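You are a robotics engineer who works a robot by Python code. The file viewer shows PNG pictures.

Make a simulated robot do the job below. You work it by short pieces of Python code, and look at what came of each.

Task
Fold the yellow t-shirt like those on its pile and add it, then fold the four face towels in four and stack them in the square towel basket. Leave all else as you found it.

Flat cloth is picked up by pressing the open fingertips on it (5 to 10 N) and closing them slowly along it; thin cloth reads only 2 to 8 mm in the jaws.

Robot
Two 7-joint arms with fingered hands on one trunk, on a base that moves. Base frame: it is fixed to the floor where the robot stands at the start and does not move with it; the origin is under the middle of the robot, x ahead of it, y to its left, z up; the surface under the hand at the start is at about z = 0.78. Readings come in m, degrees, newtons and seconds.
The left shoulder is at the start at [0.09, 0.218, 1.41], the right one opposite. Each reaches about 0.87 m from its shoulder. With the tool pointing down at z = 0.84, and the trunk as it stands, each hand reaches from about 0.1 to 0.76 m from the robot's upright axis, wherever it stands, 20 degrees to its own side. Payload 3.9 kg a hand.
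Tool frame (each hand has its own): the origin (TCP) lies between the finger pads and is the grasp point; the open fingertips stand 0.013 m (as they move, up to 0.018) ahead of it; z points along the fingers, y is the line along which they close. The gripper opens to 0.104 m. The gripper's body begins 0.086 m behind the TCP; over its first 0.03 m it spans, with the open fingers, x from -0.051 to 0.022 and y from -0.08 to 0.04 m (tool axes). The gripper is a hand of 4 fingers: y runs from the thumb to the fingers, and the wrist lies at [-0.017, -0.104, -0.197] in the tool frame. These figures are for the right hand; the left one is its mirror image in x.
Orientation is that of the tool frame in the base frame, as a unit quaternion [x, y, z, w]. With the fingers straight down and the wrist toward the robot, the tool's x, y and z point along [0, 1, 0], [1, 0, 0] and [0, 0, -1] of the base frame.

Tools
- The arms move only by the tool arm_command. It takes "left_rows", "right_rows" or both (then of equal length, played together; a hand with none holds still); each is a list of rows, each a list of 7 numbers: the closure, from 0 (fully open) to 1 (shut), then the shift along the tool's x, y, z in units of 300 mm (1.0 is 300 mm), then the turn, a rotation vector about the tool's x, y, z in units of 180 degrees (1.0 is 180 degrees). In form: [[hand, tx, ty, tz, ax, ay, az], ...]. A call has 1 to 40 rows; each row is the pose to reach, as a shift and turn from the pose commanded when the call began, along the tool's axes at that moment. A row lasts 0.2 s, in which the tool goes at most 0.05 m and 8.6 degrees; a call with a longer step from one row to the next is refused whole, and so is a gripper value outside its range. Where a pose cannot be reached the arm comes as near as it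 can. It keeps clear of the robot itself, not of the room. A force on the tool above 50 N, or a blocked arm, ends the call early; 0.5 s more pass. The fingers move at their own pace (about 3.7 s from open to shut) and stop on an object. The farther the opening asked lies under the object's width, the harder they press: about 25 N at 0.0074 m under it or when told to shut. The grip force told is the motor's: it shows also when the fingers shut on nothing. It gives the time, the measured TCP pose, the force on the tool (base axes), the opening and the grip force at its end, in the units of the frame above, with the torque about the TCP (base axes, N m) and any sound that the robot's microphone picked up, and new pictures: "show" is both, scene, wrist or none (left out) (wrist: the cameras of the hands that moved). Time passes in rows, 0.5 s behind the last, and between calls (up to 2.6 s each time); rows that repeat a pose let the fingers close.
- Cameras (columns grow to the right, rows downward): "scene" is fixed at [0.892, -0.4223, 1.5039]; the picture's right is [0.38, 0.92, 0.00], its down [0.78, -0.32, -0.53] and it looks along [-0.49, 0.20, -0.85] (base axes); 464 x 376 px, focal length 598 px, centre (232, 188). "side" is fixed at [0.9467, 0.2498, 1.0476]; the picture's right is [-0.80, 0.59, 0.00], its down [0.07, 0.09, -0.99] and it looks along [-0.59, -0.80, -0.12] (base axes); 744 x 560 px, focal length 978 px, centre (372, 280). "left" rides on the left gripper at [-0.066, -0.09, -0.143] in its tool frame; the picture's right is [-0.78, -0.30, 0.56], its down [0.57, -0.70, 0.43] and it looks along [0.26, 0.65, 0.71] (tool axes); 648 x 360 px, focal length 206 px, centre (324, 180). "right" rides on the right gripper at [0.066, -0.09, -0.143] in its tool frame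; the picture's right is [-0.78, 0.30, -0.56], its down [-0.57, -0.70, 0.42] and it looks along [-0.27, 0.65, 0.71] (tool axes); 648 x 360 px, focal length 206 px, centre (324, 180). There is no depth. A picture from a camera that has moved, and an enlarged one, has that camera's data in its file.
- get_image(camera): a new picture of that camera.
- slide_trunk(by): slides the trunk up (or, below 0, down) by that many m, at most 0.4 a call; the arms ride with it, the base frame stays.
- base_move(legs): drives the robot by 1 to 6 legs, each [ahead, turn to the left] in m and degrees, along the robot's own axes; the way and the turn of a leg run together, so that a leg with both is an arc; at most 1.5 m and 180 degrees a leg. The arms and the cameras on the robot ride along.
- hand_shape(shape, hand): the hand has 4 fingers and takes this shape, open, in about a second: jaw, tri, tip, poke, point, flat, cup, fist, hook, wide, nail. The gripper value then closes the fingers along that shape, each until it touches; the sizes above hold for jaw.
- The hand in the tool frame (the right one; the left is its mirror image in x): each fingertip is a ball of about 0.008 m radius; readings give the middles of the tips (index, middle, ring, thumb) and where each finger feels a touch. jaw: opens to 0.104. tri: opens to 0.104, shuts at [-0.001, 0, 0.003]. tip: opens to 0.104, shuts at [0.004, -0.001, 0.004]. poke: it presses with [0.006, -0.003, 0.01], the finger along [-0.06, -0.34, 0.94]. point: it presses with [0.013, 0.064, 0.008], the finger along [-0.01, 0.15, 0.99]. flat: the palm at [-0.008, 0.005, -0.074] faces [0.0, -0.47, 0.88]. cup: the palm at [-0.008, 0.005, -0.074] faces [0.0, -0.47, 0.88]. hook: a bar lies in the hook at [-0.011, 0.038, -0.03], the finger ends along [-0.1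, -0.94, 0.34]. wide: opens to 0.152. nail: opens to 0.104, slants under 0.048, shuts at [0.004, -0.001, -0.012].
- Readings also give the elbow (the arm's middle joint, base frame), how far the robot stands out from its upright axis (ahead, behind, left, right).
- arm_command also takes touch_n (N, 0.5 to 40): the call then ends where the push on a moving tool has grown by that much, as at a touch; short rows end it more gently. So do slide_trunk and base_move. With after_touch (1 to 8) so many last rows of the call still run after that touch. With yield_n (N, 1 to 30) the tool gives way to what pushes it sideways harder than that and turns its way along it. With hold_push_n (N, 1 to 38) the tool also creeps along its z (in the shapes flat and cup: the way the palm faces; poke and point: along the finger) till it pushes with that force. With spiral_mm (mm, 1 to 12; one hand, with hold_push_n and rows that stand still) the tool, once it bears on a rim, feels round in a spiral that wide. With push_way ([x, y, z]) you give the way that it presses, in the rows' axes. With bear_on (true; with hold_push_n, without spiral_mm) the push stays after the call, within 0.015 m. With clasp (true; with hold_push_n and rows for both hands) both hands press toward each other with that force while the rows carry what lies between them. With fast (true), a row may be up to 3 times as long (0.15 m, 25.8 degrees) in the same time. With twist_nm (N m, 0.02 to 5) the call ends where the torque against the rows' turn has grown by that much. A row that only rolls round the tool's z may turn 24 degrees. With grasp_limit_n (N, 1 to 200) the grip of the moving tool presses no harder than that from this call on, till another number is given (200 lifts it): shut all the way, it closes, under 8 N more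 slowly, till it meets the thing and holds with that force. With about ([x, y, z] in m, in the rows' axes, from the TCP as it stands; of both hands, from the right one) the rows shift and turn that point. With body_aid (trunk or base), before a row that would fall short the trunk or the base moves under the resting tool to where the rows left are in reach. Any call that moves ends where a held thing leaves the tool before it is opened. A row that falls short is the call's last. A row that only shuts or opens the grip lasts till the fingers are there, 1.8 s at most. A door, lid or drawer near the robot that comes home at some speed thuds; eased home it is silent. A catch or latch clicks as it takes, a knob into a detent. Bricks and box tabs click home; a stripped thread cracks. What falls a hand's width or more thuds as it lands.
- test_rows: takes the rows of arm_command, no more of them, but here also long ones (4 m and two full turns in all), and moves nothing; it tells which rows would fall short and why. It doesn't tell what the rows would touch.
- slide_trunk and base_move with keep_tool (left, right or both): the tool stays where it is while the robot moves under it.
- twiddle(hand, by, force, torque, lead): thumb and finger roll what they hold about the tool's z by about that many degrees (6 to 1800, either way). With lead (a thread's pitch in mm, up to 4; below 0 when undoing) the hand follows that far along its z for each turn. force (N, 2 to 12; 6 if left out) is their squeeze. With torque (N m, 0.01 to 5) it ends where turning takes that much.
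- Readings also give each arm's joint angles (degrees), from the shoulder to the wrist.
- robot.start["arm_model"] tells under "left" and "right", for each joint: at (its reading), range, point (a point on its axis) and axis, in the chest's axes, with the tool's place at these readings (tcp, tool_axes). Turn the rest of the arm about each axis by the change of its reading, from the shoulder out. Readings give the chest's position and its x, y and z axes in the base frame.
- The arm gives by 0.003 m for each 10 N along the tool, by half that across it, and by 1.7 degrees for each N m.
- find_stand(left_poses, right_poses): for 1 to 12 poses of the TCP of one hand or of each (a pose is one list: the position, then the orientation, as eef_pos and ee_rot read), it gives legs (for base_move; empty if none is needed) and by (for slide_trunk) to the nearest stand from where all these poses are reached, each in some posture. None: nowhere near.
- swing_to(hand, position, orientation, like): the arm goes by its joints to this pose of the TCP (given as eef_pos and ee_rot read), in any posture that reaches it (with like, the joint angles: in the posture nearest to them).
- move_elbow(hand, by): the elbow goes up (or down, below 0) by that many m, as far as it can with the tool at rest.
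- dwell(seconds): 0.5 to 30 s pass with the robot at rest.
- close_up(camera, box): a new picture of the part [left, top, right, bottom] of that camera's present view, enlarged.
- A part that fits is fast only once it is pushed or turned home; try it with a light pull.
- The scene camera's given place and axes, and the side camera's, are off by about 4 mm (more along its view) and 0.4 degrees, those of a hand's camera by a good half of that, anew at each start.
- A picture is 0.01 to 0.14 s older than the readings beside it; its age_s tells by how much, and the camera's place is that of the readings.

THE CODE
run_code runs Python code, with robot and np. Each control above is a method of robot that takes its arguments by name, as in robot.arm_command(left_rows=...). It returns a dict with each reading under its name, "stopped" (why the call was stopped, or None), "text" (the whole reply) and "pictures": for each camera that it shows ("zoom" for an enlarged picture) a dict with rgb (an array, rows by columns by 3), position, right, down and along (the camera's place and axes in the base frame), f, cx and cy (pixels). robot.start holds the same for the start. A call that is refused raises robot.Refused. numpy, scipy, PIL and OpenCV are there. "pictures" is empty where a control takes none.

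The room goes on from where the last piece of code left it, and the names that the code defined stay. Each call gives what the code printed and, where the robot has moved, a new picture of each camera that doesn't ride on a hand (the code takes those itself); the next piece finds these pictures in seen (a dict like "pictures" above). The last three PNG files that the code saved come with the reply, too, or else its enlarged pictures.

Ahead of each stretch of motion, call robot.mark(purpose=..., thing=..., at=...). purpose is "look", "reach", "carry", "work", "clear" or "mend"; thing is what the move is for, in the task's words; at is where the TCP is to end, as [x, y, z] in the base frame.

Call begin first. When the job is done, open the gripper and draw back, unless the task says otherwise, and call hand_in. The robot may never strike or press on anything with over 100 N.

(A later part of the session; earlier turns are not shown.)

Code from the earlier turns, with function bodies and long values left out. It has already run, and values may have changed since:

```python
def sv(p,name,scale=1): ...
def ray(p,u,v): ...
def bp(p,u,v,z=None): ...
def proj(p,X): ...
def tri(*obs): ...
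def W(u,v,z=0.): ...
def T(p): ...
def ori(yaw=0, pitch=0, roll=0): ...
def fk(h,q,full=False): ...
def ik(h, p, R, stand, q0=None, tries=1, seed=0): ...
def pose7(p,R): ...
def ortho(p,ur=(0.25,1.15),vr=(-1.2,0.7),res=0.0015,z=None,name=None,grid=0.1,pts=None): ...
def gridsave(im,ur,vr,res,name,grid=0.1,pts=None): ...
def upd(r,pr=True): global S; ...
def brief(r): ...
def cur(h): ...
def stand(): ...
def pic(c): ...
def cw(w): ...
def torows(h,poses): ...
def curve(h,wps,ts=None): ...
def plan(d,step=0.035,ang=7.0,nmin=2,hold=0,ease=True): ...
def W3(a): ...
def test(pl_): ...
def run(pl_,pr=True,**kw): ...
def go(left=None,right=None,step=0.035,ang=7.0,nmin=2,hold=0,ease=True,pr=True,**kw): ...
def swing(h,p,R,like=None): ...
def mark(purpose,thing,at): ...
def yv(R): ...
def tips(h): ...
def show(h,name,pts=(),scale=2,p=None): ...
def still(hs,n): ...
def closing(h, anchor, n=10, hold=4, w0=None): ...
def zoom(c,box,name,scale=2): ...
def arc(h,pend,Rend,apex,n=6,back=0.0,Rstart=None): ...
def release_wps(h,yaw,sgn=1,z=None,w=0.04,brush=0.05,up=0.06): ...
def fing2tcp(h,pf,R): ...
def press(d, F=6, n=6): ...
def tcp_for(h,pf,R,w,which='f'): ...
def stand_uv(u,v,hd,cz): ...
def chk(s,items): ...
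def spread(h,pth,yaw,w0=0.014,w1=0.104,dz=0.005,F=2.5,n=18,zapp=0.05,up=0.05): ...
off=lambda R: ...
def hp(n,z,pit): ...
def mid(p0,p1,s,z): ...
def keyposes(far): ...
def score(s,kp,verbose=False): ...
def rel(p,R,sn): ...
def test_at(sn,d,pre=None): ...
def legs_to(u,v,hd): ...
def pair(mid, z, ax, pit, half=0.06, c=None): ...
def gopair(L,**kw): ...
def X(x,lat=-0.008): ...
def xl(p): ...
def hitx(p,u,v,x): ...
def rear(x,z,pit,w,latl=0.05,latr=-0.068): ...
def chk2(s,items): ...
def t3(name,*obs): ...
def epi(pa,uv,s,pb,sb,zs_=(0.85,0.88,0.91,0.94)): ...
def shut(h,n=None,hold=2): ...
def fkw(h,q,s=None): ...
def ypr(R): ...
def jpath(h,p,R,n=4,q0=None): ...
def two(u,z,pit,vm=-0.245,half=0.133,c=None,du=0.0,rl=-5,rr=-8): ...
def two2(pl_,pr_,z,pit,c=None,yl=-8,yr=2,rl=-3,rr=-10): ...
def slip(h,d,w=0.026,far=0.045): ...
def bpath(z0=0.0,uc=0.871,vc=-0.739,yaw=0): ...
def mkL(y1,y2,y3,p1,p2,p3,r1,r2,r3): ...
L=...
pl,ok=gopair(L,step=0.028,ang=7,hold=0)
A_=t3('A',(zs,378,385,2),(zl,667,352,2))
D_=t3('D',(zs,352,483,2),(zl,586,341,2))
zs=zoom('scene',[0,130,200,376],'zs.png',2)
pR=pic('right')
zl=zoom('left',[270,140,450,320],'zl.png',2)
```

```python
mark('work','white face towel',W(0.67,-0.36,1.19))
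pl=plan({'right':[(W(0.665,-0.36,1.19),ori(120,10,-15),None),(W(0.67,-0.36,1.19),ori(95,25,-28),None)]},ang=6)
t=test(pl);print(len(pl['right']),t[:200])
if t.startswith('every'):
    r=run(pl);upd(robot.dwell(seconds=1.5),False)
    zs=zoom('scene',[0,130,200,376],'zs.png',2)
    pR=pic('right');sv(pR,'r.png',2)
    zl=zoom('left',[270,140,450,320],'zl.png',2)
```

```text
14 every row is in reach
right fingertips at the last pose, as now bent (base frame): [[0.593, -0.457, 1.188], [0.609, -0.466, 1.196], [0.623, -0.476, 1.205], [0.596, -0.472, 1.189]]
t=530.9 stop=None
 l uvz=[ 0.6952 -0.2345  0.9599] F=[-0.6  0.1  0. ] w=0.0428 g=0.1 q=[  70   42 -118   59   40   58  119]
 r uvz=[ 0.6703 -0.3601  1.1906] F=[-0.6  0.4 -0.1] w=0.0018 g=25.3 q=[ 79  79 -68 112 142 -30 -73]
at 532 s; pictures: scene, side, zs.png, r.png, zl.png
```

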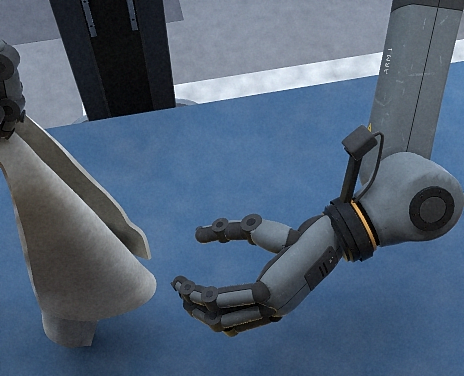

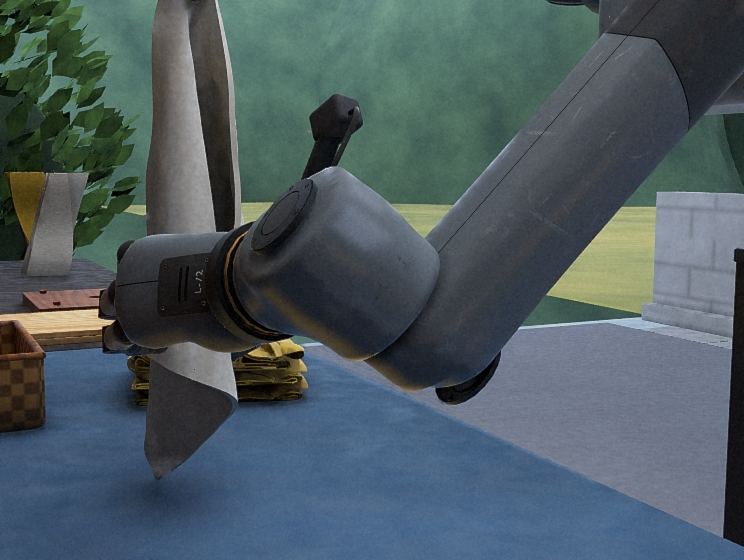

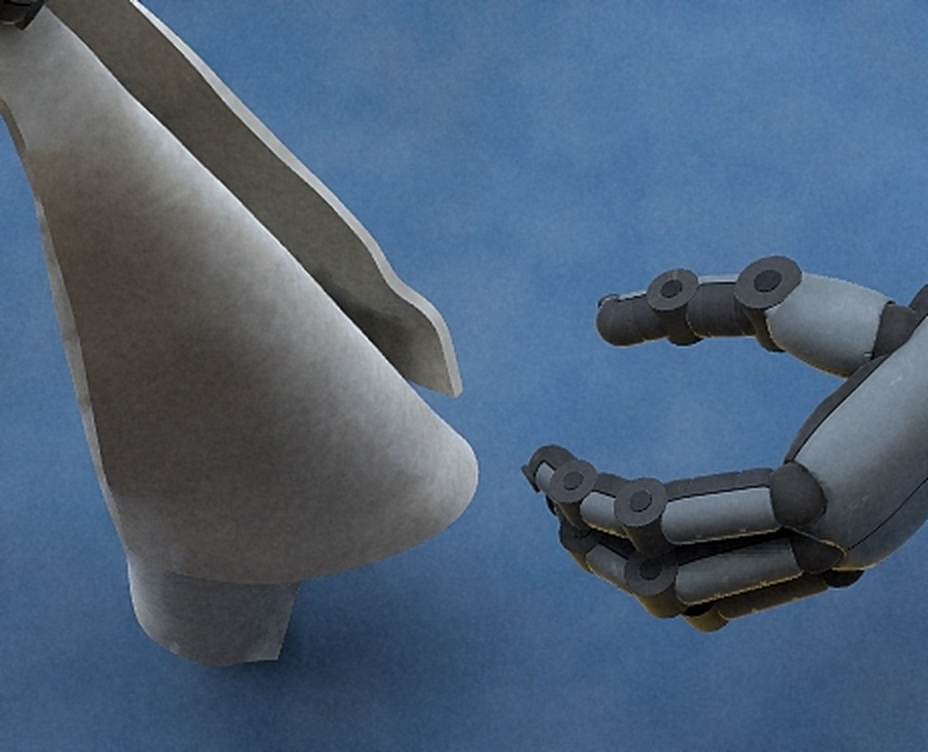

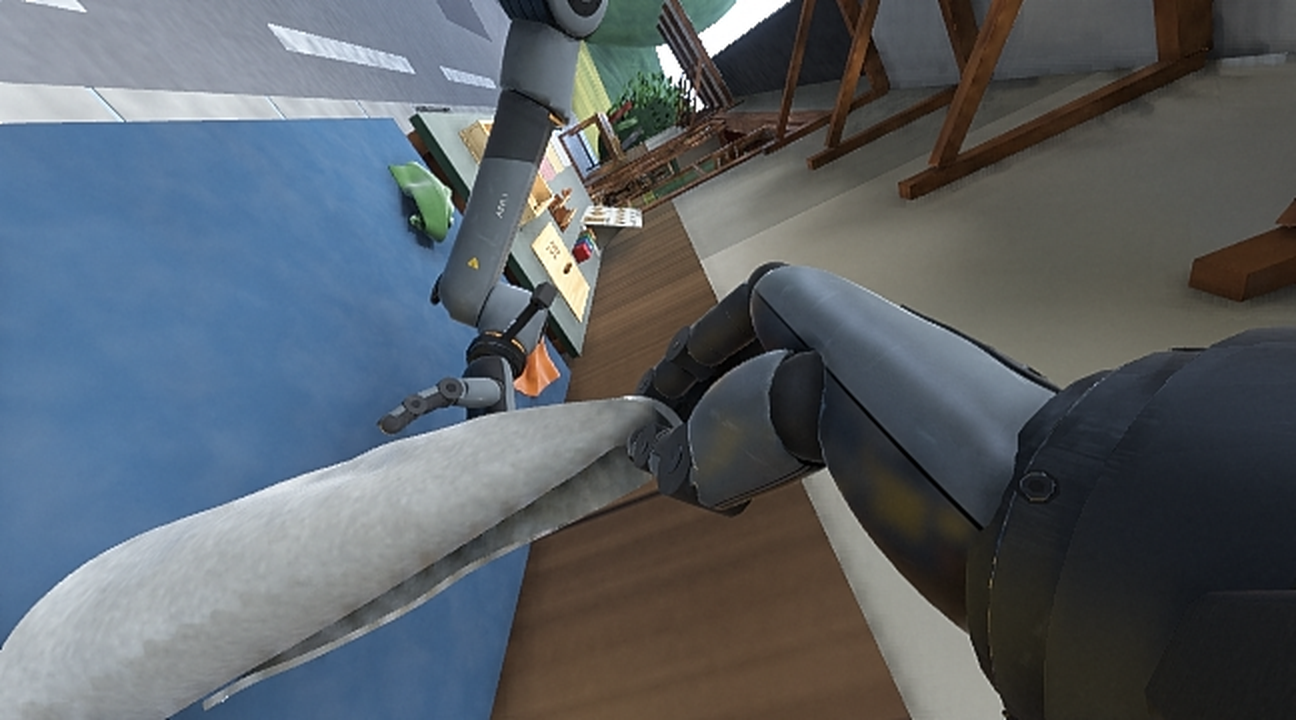

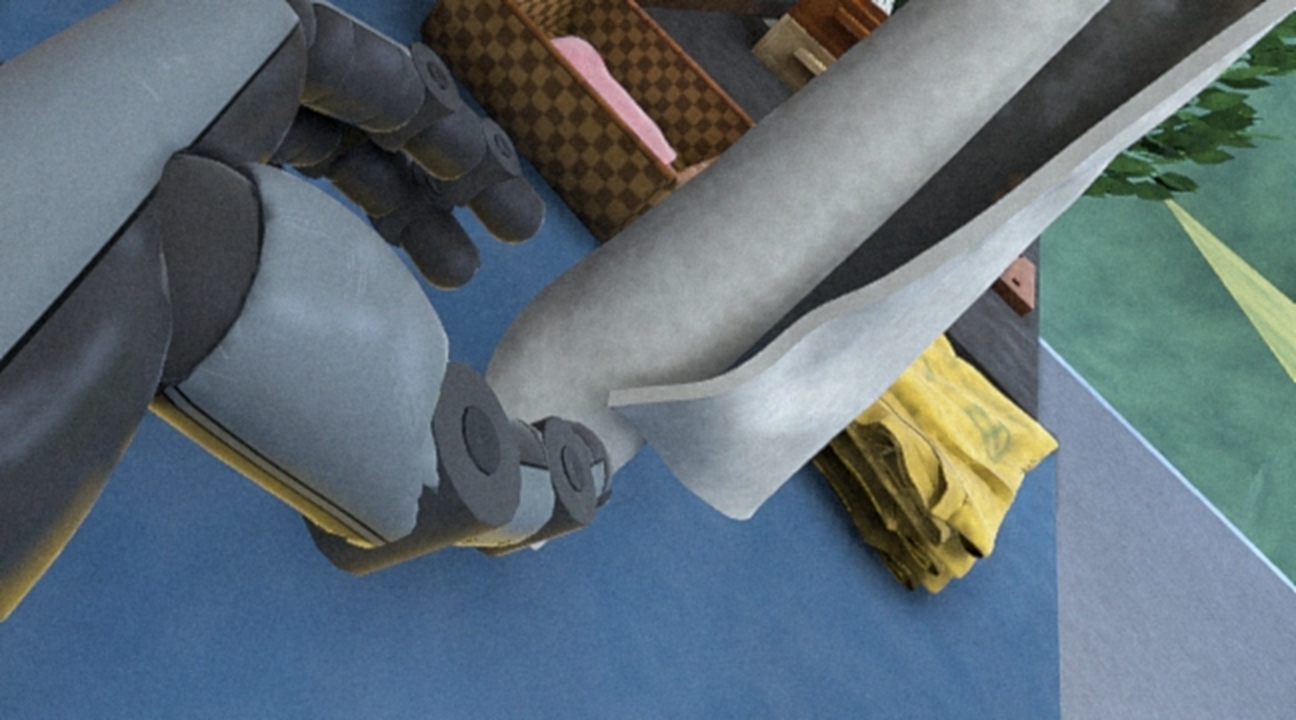

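```python
A_=t3('A',(zs,458,395,2),(zl,610,398,2))
for dz in (0,-0.01,-0.02):
    z=T(A_)[2]+dz
    print(dz,'L',[np.round(T(bp(zl,a/2,b/2,z))[:2],3) for a,b in [(610,402),(660,455),(700,495),(745,520)]],'S',[np.round(T(bp(zs,a/2,b/2,z))[:2],3) for a,b in [(456,396),(410,382)]])
t3('kink',(zs,432,313,2),(zl,725,382,2))
t3('kink2',(zs,388,275,2),(zl,815,315,2))
print('flute',[np.round(T(bp(zs,a/2,b/2,0.90))[:2],3) for a,b in [(478,470),(440,420),(440,535)]])
print('L tips',[np.round(T(t),3) for t in tips('left')]);print([np.round(proj(zs,t)[0]*2) for t in tips('left')])
zs=zoom('scene',[0,130,200,376],'zs.png',2)
zl=zoom('left',[270,140,450,320],'zl.png',2)
```

```text
A [ 0.669 -0.286  0.933] 3.2
0 L [array([ 0.67 , -0.283]), array([ 0.651, -0.285]), array([ 0.637, -0.288]), array([ 0.624, -0.297])] S [array([ 0.667, -0.287]), array([ 0.659, -0.302])]
-0.01 L [array([ 0.67 , -0.297]), array([ 0.65, -0.3 ]), array([ 0.635, -0.302]), array([ 0.621, -0.312])] S [array([ 0.662, -0.288]), array([ 0.653, -0.303])]
-0.02 L [array([ 0.67 , -0.311]), array([ 0.648, -0.314]), array([ 0.632, -0.317]), array([ 0.617, -0.327])] S [array([ 0.657, -0.288]), array([ 0.648, -0.303])]
kink [ 0.653 -0.289  0.962] 5.3
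kink2 [ 0.651 -0.299  0.988] 6.1
flute [array([ 0.681, -0.285]), array([ 0.659, -0.296]), array([ 0.702, -0.302])]
L tips [array([ 0.718, -0.255,  0.968]), array([ 0.721, -0.249,  0.948]), array([ 0.726, -0.239,  0.93 ]), array([ 0.668, -0.223,  0.959])]
[array([569., 471.]), array([591., 500.]), array([625., 529.]), array([636., 327.])]
at 532 s; pictures: zs.png, zl.png
```

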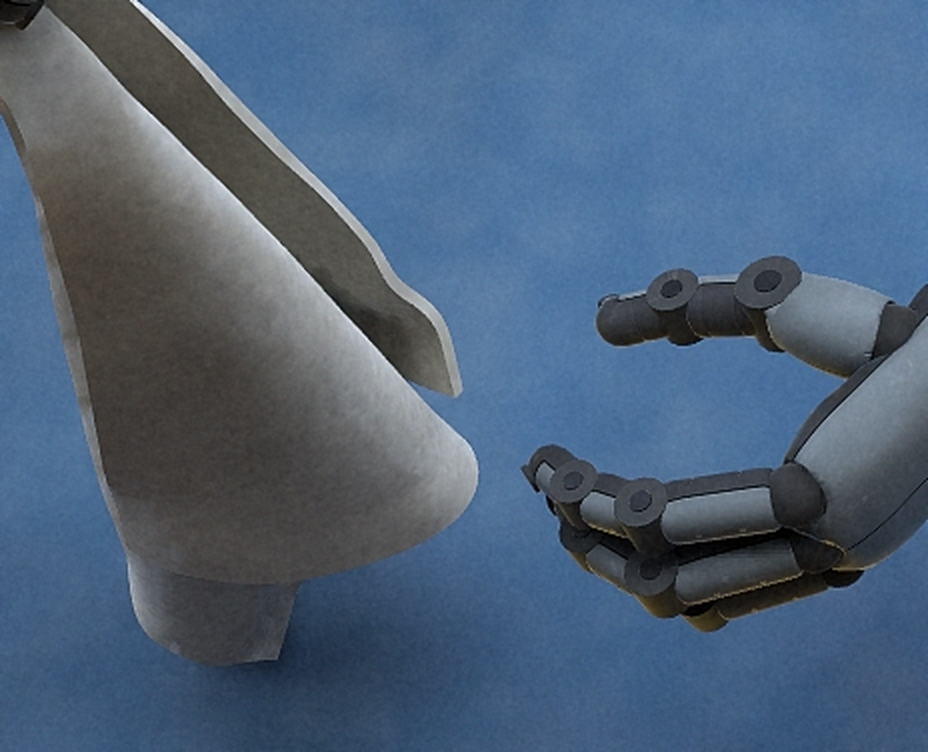

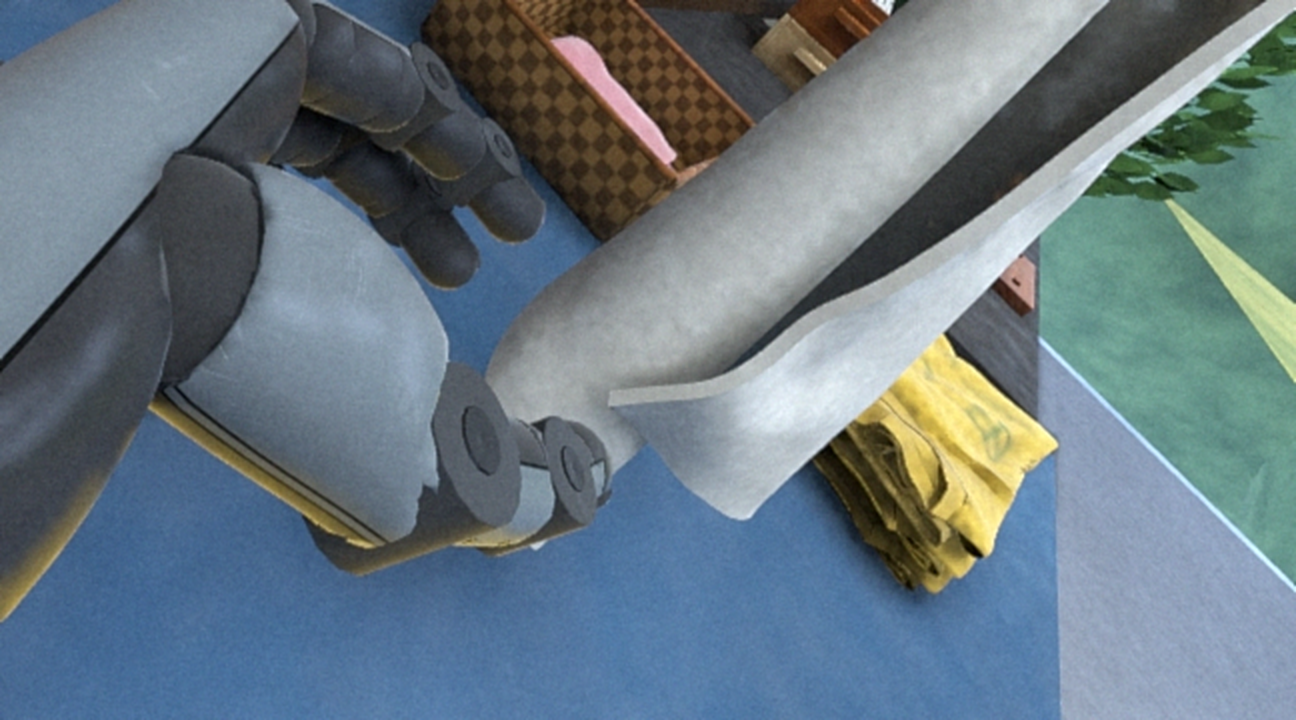

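```python
side=np.array([-0.48,-0.09,0.87]);bot=np.array([-0.62,-0.67,-0.41])
A=np.array([0.669,-0.283,0.933]);tg=W(*(A+0.016*side+0.016*bot));print(T(tg))
for yw,pt,rl in [(-45,10,-72),(-40,8,-72),(-40,0,-70),(-35,5,-72)]:
    Rg=ori(yw,pt,rl);y=Rg.apply([0,1,0]);zz=Rg.apply([0,0,1])
    w=0.036;g=tg-y*0.007
    pl=plan({'left':[(g-0.04*zz,Rg,cw(w)),(g,Rg,cw(w))]},step=0.018)
    print(yw,pt,rl,np.round(T(y),2),np.round(T(zz),2),len(pl['left']),test(pl)[:150].split('\n')[0])
```

```text
[ 0.6514  -0.29516  0.94036]
-45 10 -72 [ 0.7  -0.7   0.17] [-0.63 -0.71 -0.3 ] 7 every row is in reach
-40 8 -72 [ 0.76 -0.64  0.14] [-0.58 -0.76 -0.31] 6 every row is in reach
-40 0 -70 [ 0.77 -0.64  0.  ] [-0.6  -0.72 -0.34] 6 every row is in reach
-35 5 -72 [ 0.82 -0.57  0.09] [-0.52 -0.79 -0.31] 6 every row is in reach
at 532 s; pictures: scene, side
```

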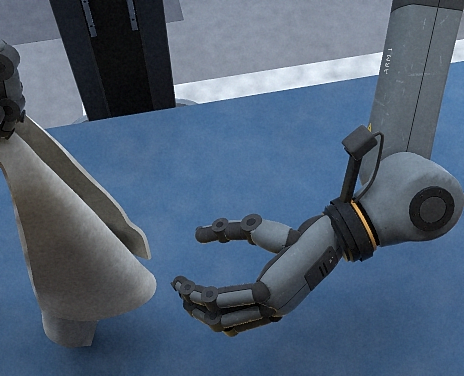

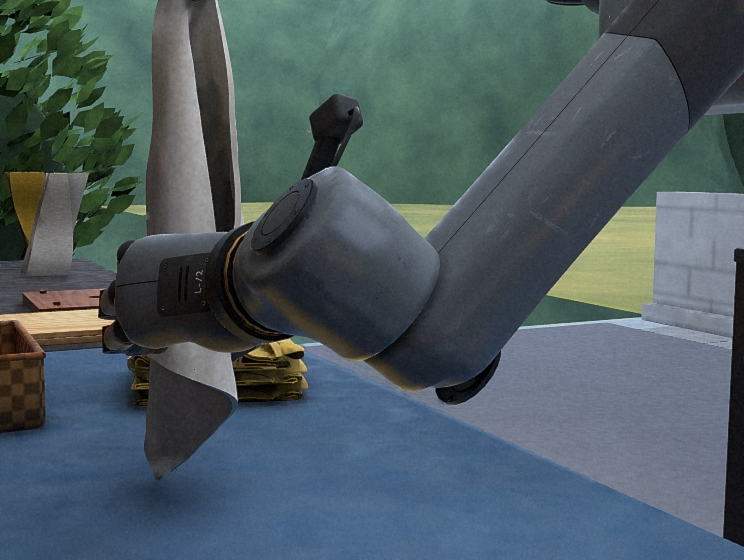

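```python
mark('reach','white face towel',tg)
Rg=ori(-44,10,-70);y=Rg.apply([0,1,0]);zz=Rg.apply([0,0,1]);w=0.034;g=tg-y*0.005
pl=plan({'left':[(g-0.04*zz,Rg,cw(w)),(g,Rg,cw(w))]},step=0.015,hold=1)
r=run(pl)
zs=zoom('scene',[40,170,240,340],'zs.png',2)
zl=zoom('left',[270,160,400,290],'zl.png',2)
```

```text
t=534.2 stop=None
 l uvz=[ 0.6474 -0.2917  0.9396] F=[-0.4  0.2  0. ] w=0.0338 g=0.0 q=[  67   30 -119   46   34   70  112]
 r uvz=[ 0.67   -0.3599  1.1902] F=[-0.7  0.2 -0.1] w=0.0018 g=24.8 q=[ 79  79 -68 112 142 -30 -73]
at 535 s; pictures: scene, side, zs.png, zl.png
```

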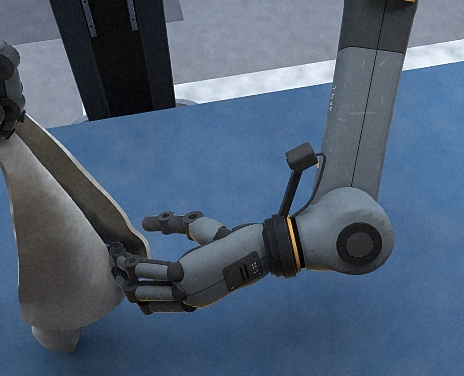

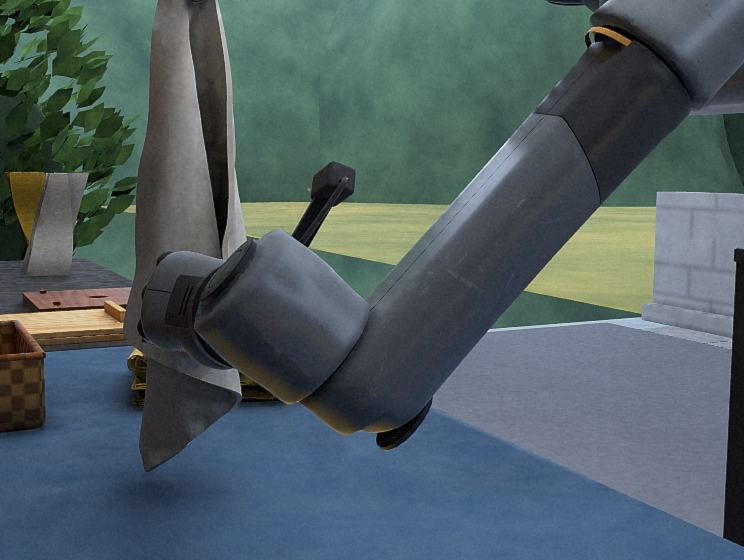

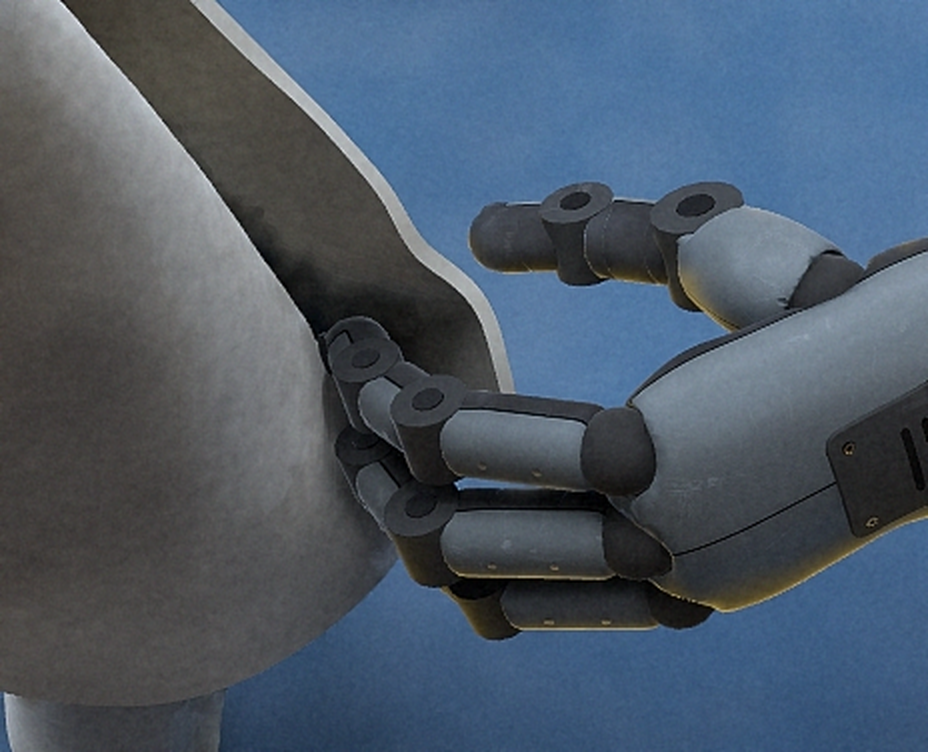

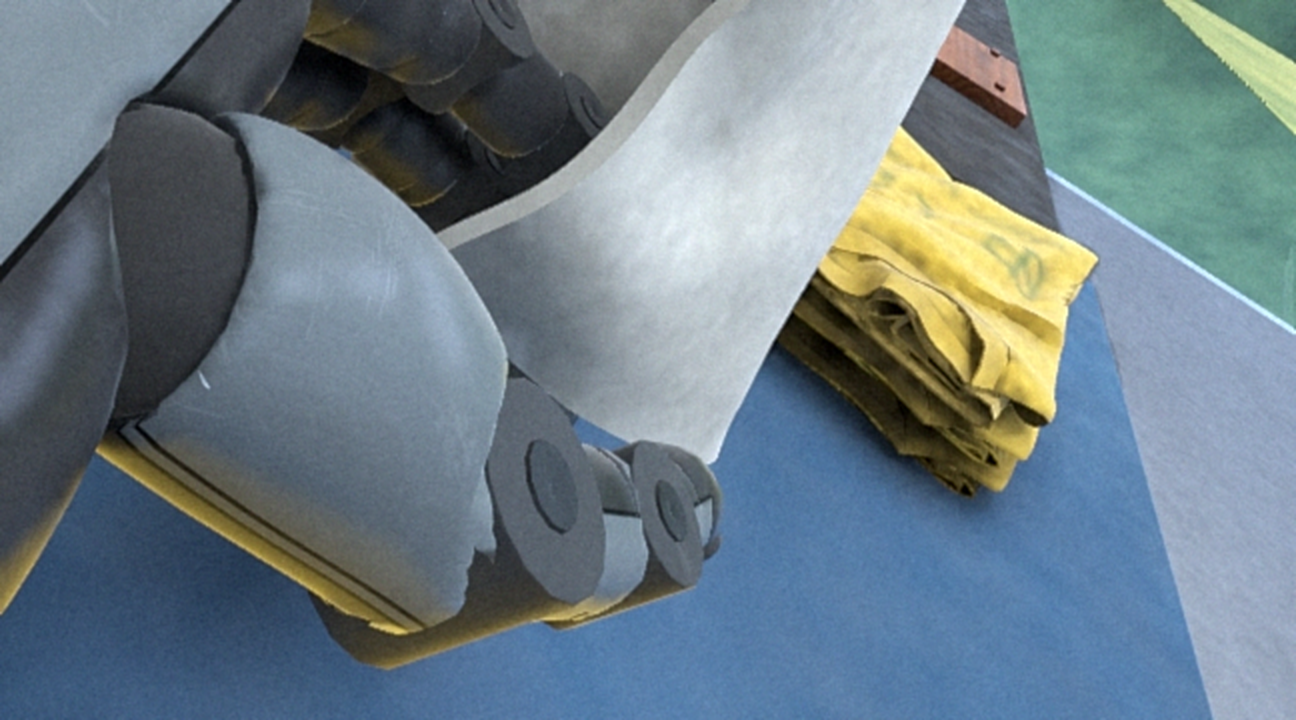

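```python
r=run({'left':closing('left',0.35,6,3)})
zl=zoom('left',[270,160,400,290],'zl.png',2)
L=[((W(0.67,-0.235,0.975),ori(-32,10,-58),None),(W(0.675,-0.365,1.165),ori(68,20,-22),None)),
   ((W(0.695,-0.165,1.035),ori(-18,12,-32),None),(W(0.70,-0.368,1.125),ori(36,14,-14),None)),
   ((W(0.71,-0.125,1.09),ori(-8,12,-8),None),(W(0.715,-0.365,1.093),ori(8,12,-12),None))]
pl,ok=gopair(L,step=0.028,ang=7,hold=0)
print([round(float(np.linalg.norm(a[0]-b[0])),3) for a,b in zip(pl['left'],pl['right'])], np.linalg.norm(cur('left')[0]-cur('right')[0]))
```

```text
t=541.1 stop=None
 l uvz=[ 0.6515 -0.2955  0.9393] F=[-0.3  0.3  0.1] w=0.0029 g=25.1 q=[  66   28 -119   44   35   71  112]
 r uvz=[ 0.67   -0.3598  1.1901] F=[-0.7  0.4 -0.3] w=0.0018 g=25.2 q=[ 79  79 -68 112 142 -30 -73]
14 every row is in reach
[0.255, 0.247, 0.24, 0.233, 0.227, 0.223, 0.221, 0.22, 0.222, 0.224, 0.228, 0.232, 0.237, 0.24] 0.25958659441504284
at 542 s; pictures: scene, side, zl.png
```

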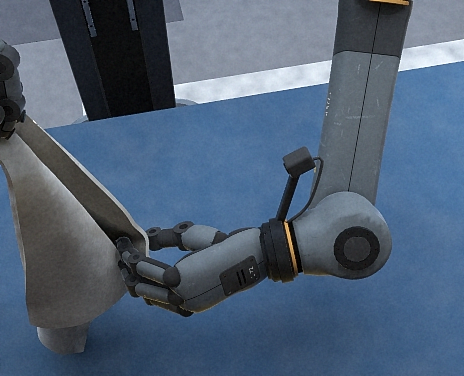

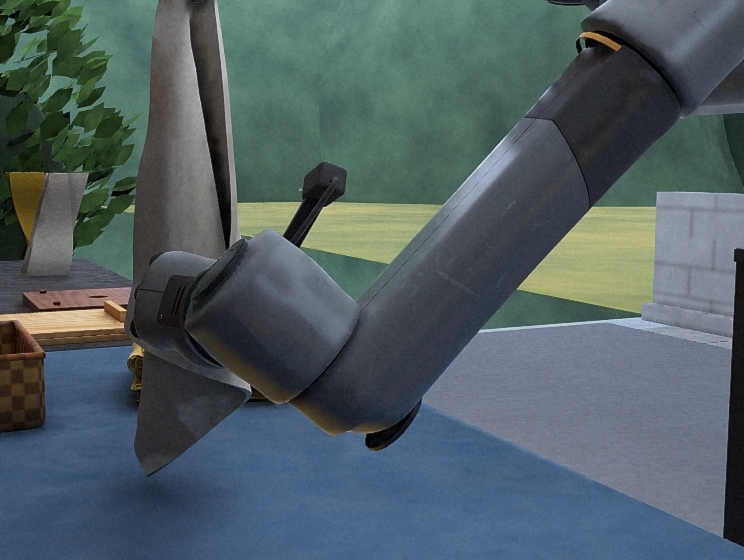

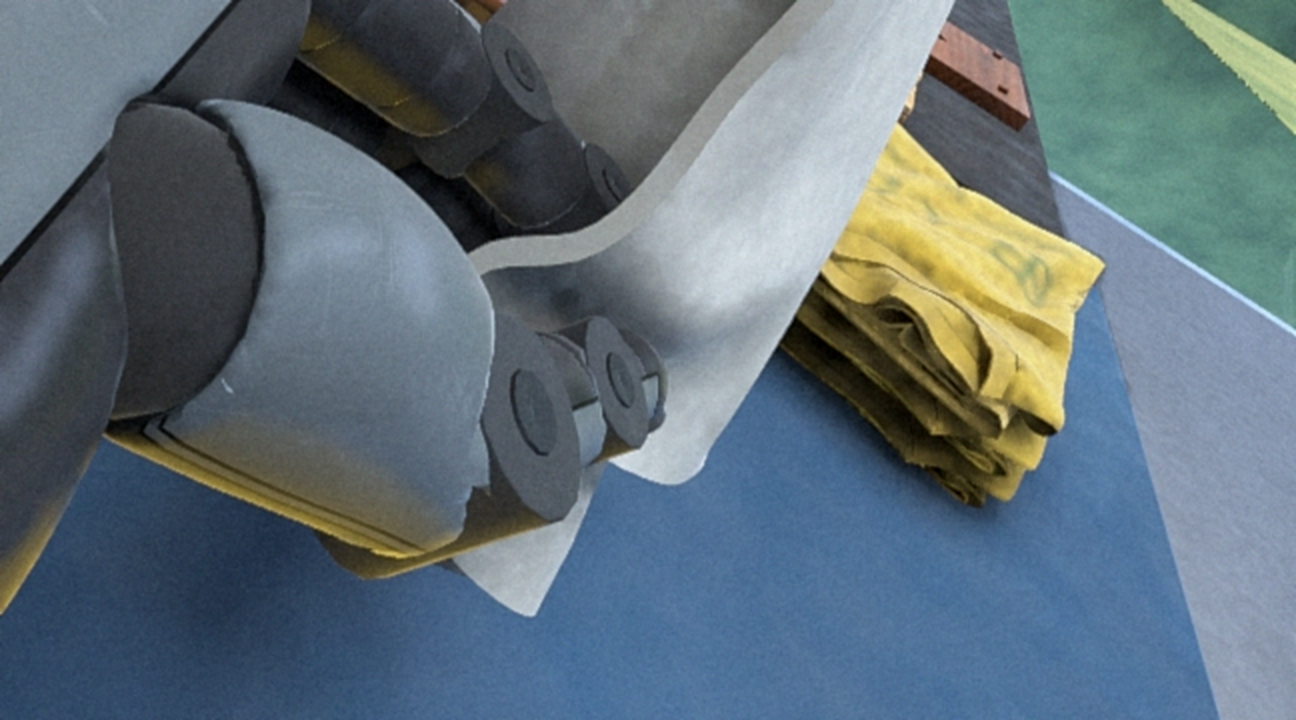

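```python
mark('work','white face towel',W(0.71,-0.12,1.09))
L[2]=((W(0.71,-0.119,1.09),ori(-6,12,-5),None),(W(0.715,-0.371,1.093),ori(6,12,-9),None))
pl,ok=gopair(L,step=0.028,ang=7,hold=1)
if ok:
    r=run(pl)
    pL=pic('left');pR=pic('right');sv(pL,'l.png',2);sv(pR,'r.png',2)
```

```text
15 every row is in reach
t=545.5 stop=None
 l uvz=[ 0.7091 -0.1181  1.0899] F=[-0.5 -0.1 -0.2] w=0.0025 g=24.9 q=[  96   80 -111  120   35  -36   92]
 r uvz=[ 0.715  -0.3709  1.0928] F=[-0.2 -0.1  0.4] w=0.0018 g=25.0 q=[ 80  58 -86 115  35 -70  82]
at 546 s; pictures: scene, side, l.png, r.png
```

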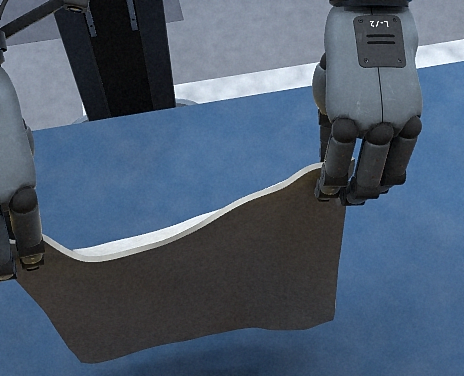

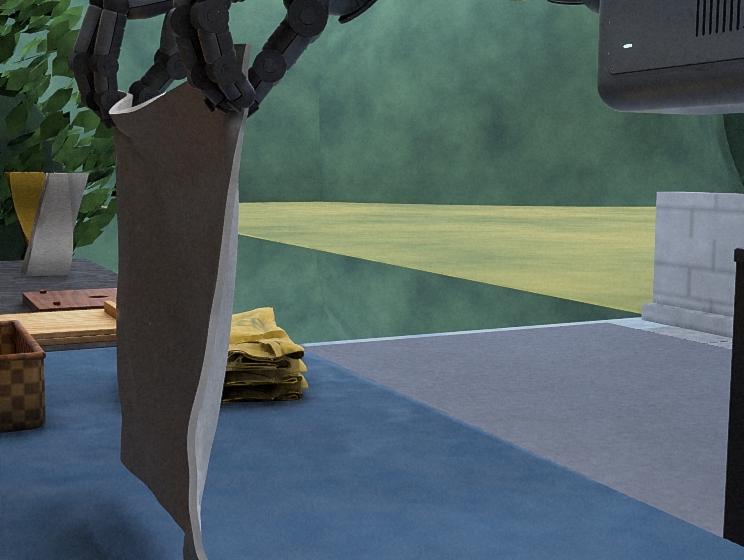

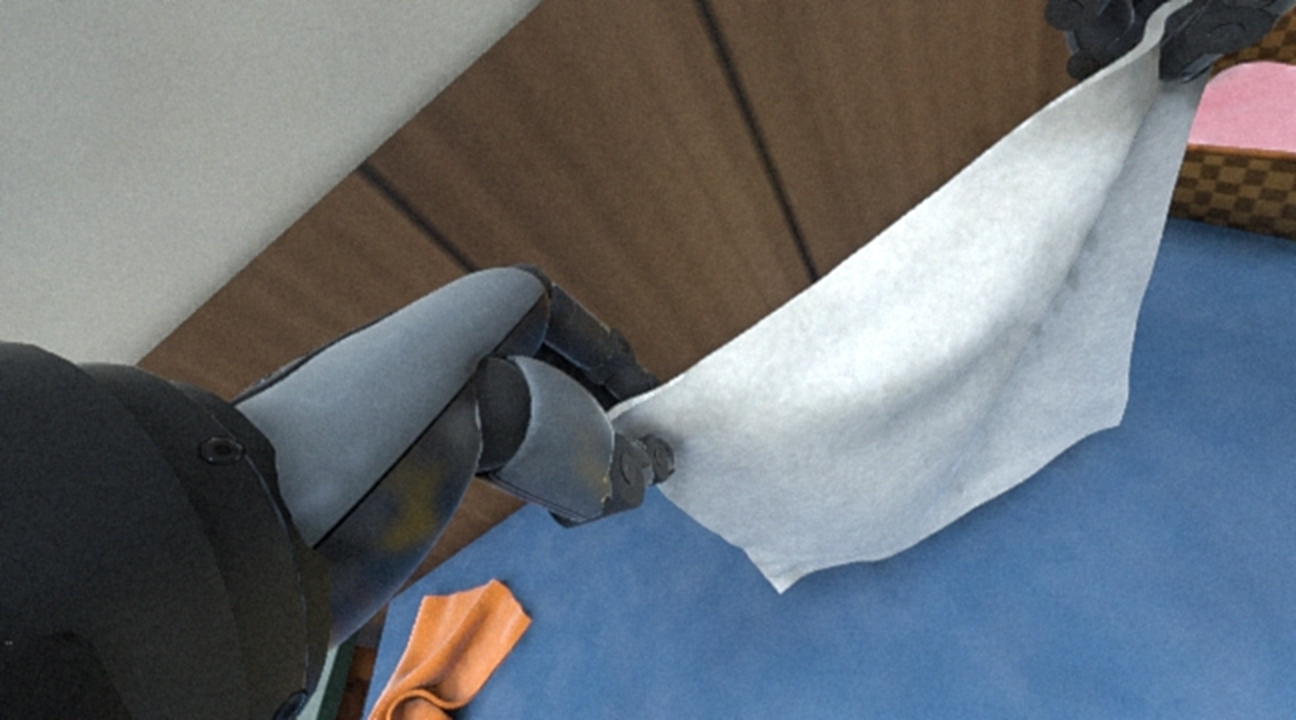

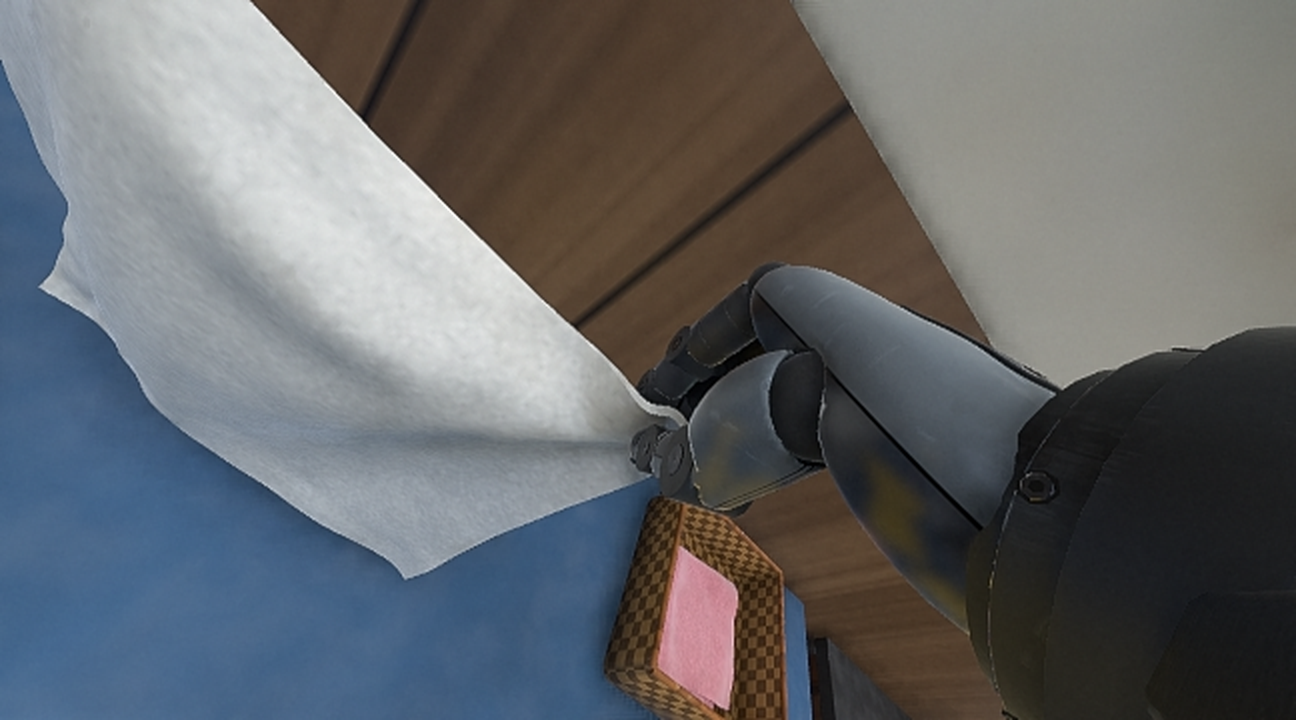

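```python
mark('work','white face towel',W(0.56,-0.114,0.93))
h_=0.131
pl,ok=gopair([two(0.70,1.062,15,half=h_),two(0.655,1.028,18,half=h_),two(0.60,0.972,15,half=h_),two(0.56,0.93,5,half=h_)],step=0.02,hold=1)
if ok:
    r=run(pl)
    pc=pic('scene');ortho(pc,(0.45,0.85),(-0.5,0.0),0.0005,0.781,'o.png',0.05)
    pL=pic('left');pR=pic('right');sv(pL,'l.png',2);sv(pR,'r.png',2)
```

```text
14 every row is in reach
t=548.5 stop=None
 l uvz=[ 0.5575 -0.1145  0.9281] F=[-0.5 -0.5 -0.4] w=0.0025 g=24.8 q=[  69   82 -113  131    0  -44  111]
 r uvz=[ 0.5622 -0.3761  0.9321] F=[0.2 0.8 0.2] w=0.0018 g=24.8 q=[ 63  57 -98 129  14 -77  98]
at 549 s; pictures: scene, side, o.png, l.png, r.png
```

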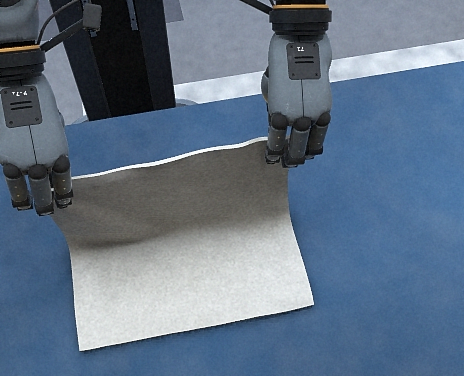

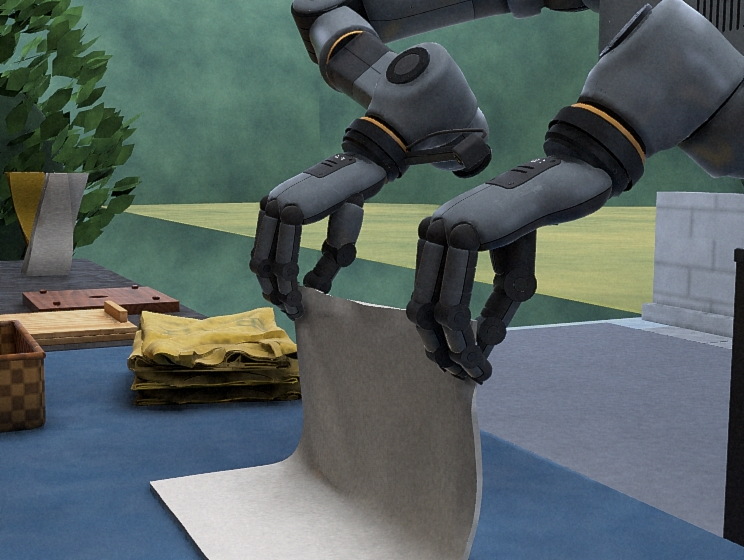

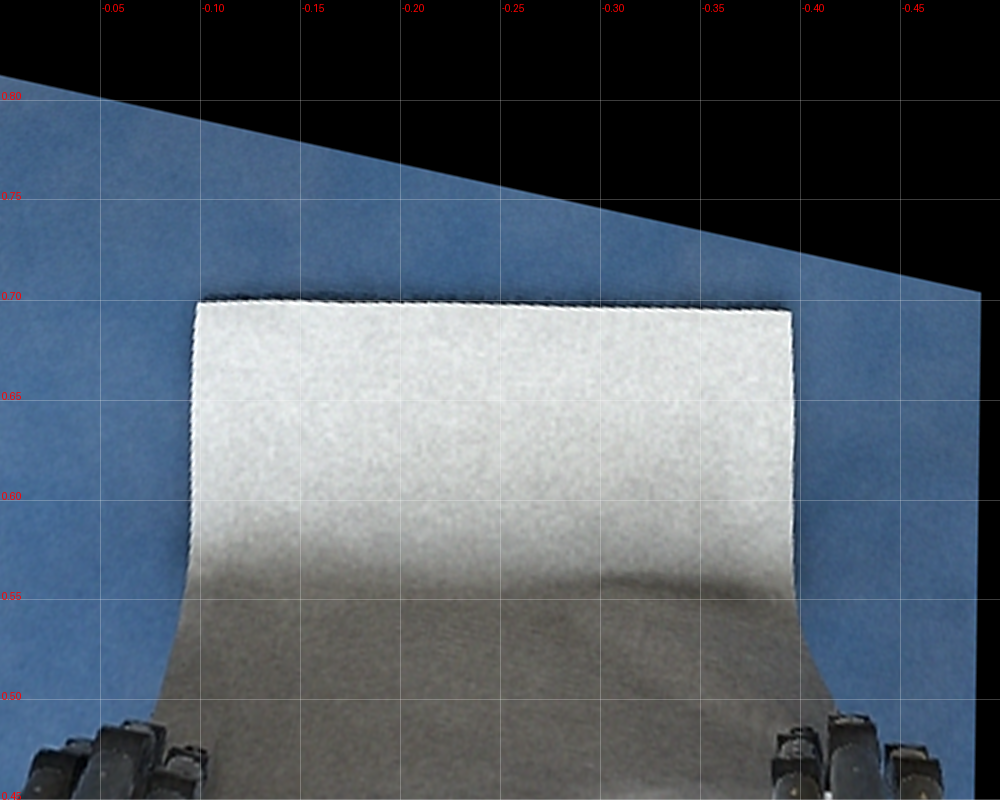

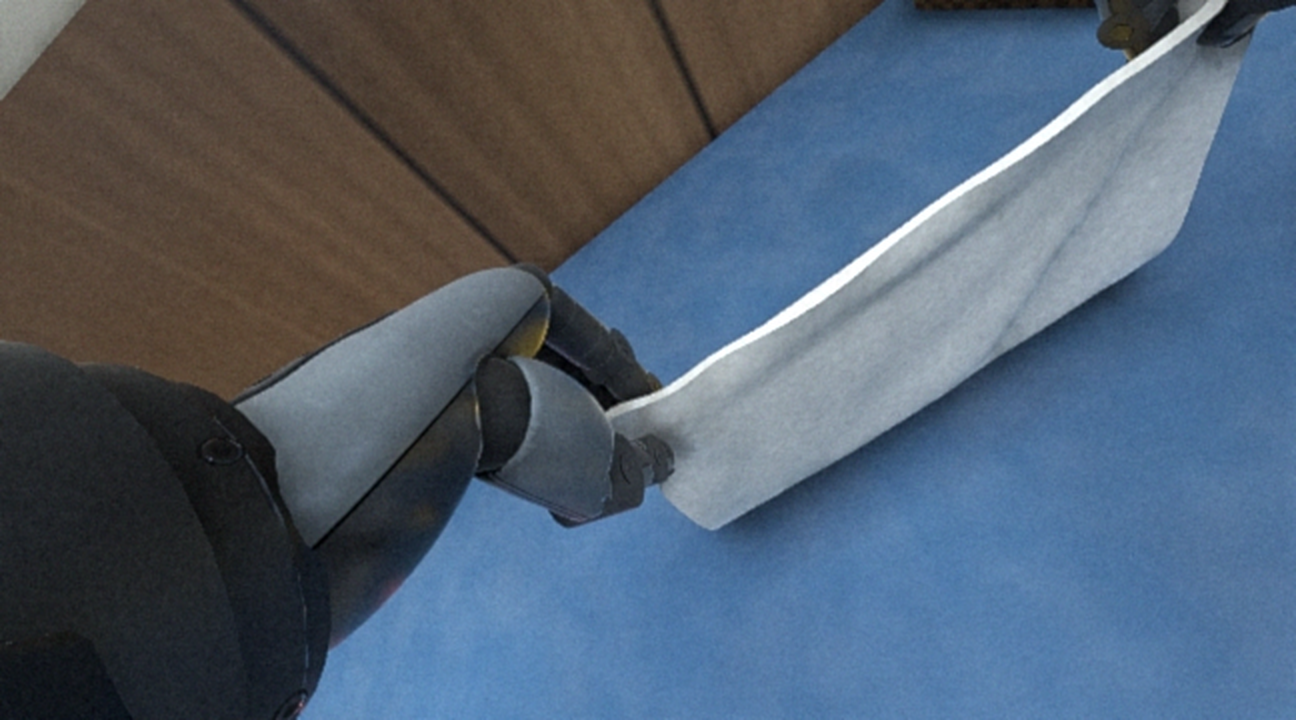

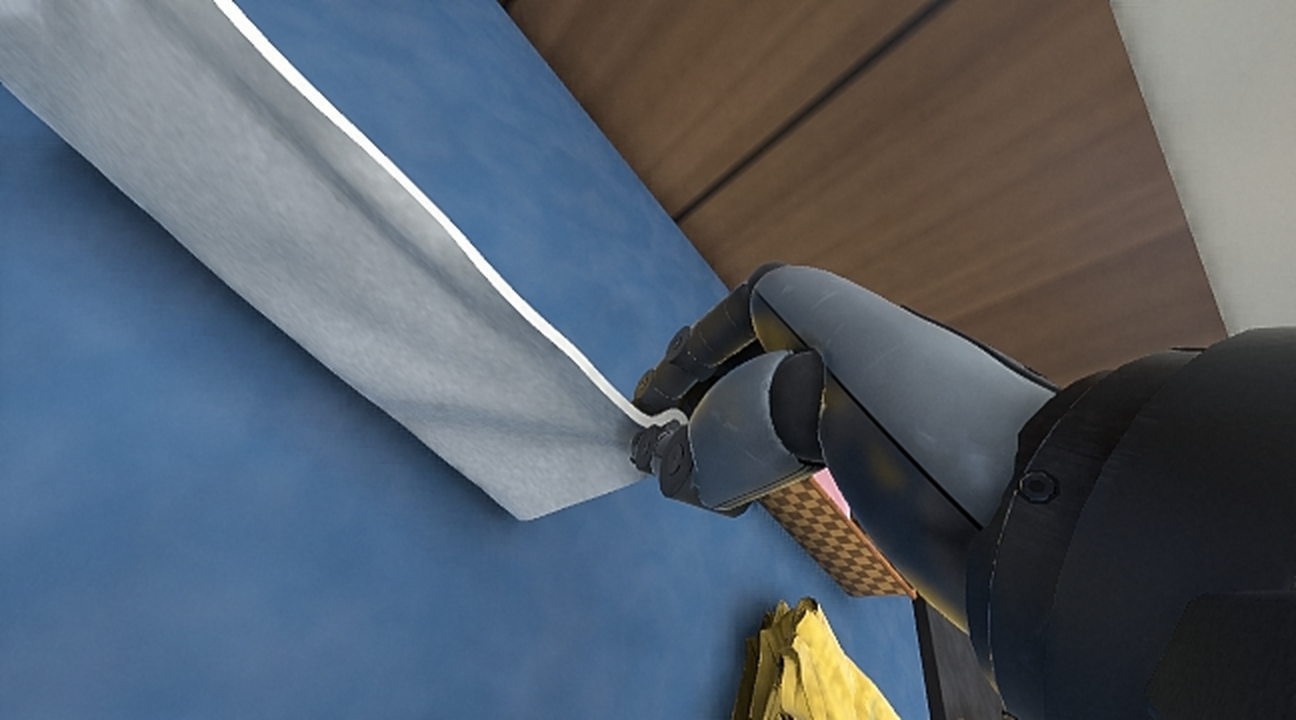

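```python
gl,gr=(0.668,-0.114),(0.667,-0.376)
mark('work','white face towel',W(gl[0],gl[1],0.82))
def foldpath(gl,gr):
    return [two2((gl[0]-0.075,gl[1]),(gr[0]-0.072,gr[1]),0.915,-5),two2((gl[0]-0.042,gl[1]),(gr[0]-0.04,gr[1]),0.89,-17),two2((gl[0]-0.016,gl[1]),(gr[0]-0.015,gr[1]),0.853,-28),two2(gl,gr,0.82,-35)]
pl,ok=gopair(foldpath(gl,gr),step=0.018,hold=1)
if ok:
    r=run(pl)
    zd=zoom('side',[100,380,500,560],'zd.png',1.5)
    zr=zoom('right',[250,160,400,300],'zr.png',2)
    zl=zoom('left',[250,160,400,300],'zl.png',2)
```

```text
11 every row is in reach
t=551.6 stop=None
 l uvz=[ 0.6682 -0.1151  0.818 ] F=[-0.5 -1.1  0. ] w=0.0022 g=25.2 q=[  79   38 -112   69  105  -46   35]
 r uvz=[ 0.6669 -0.3763  0.8225] F=[0.3 0.8 0.7] w=0.0018 g=24.4 q=[ 67  25 -88  64  73 -69  49]
at 552 s; pictures: scene, side, zd.png, zr.png, zl.png
```

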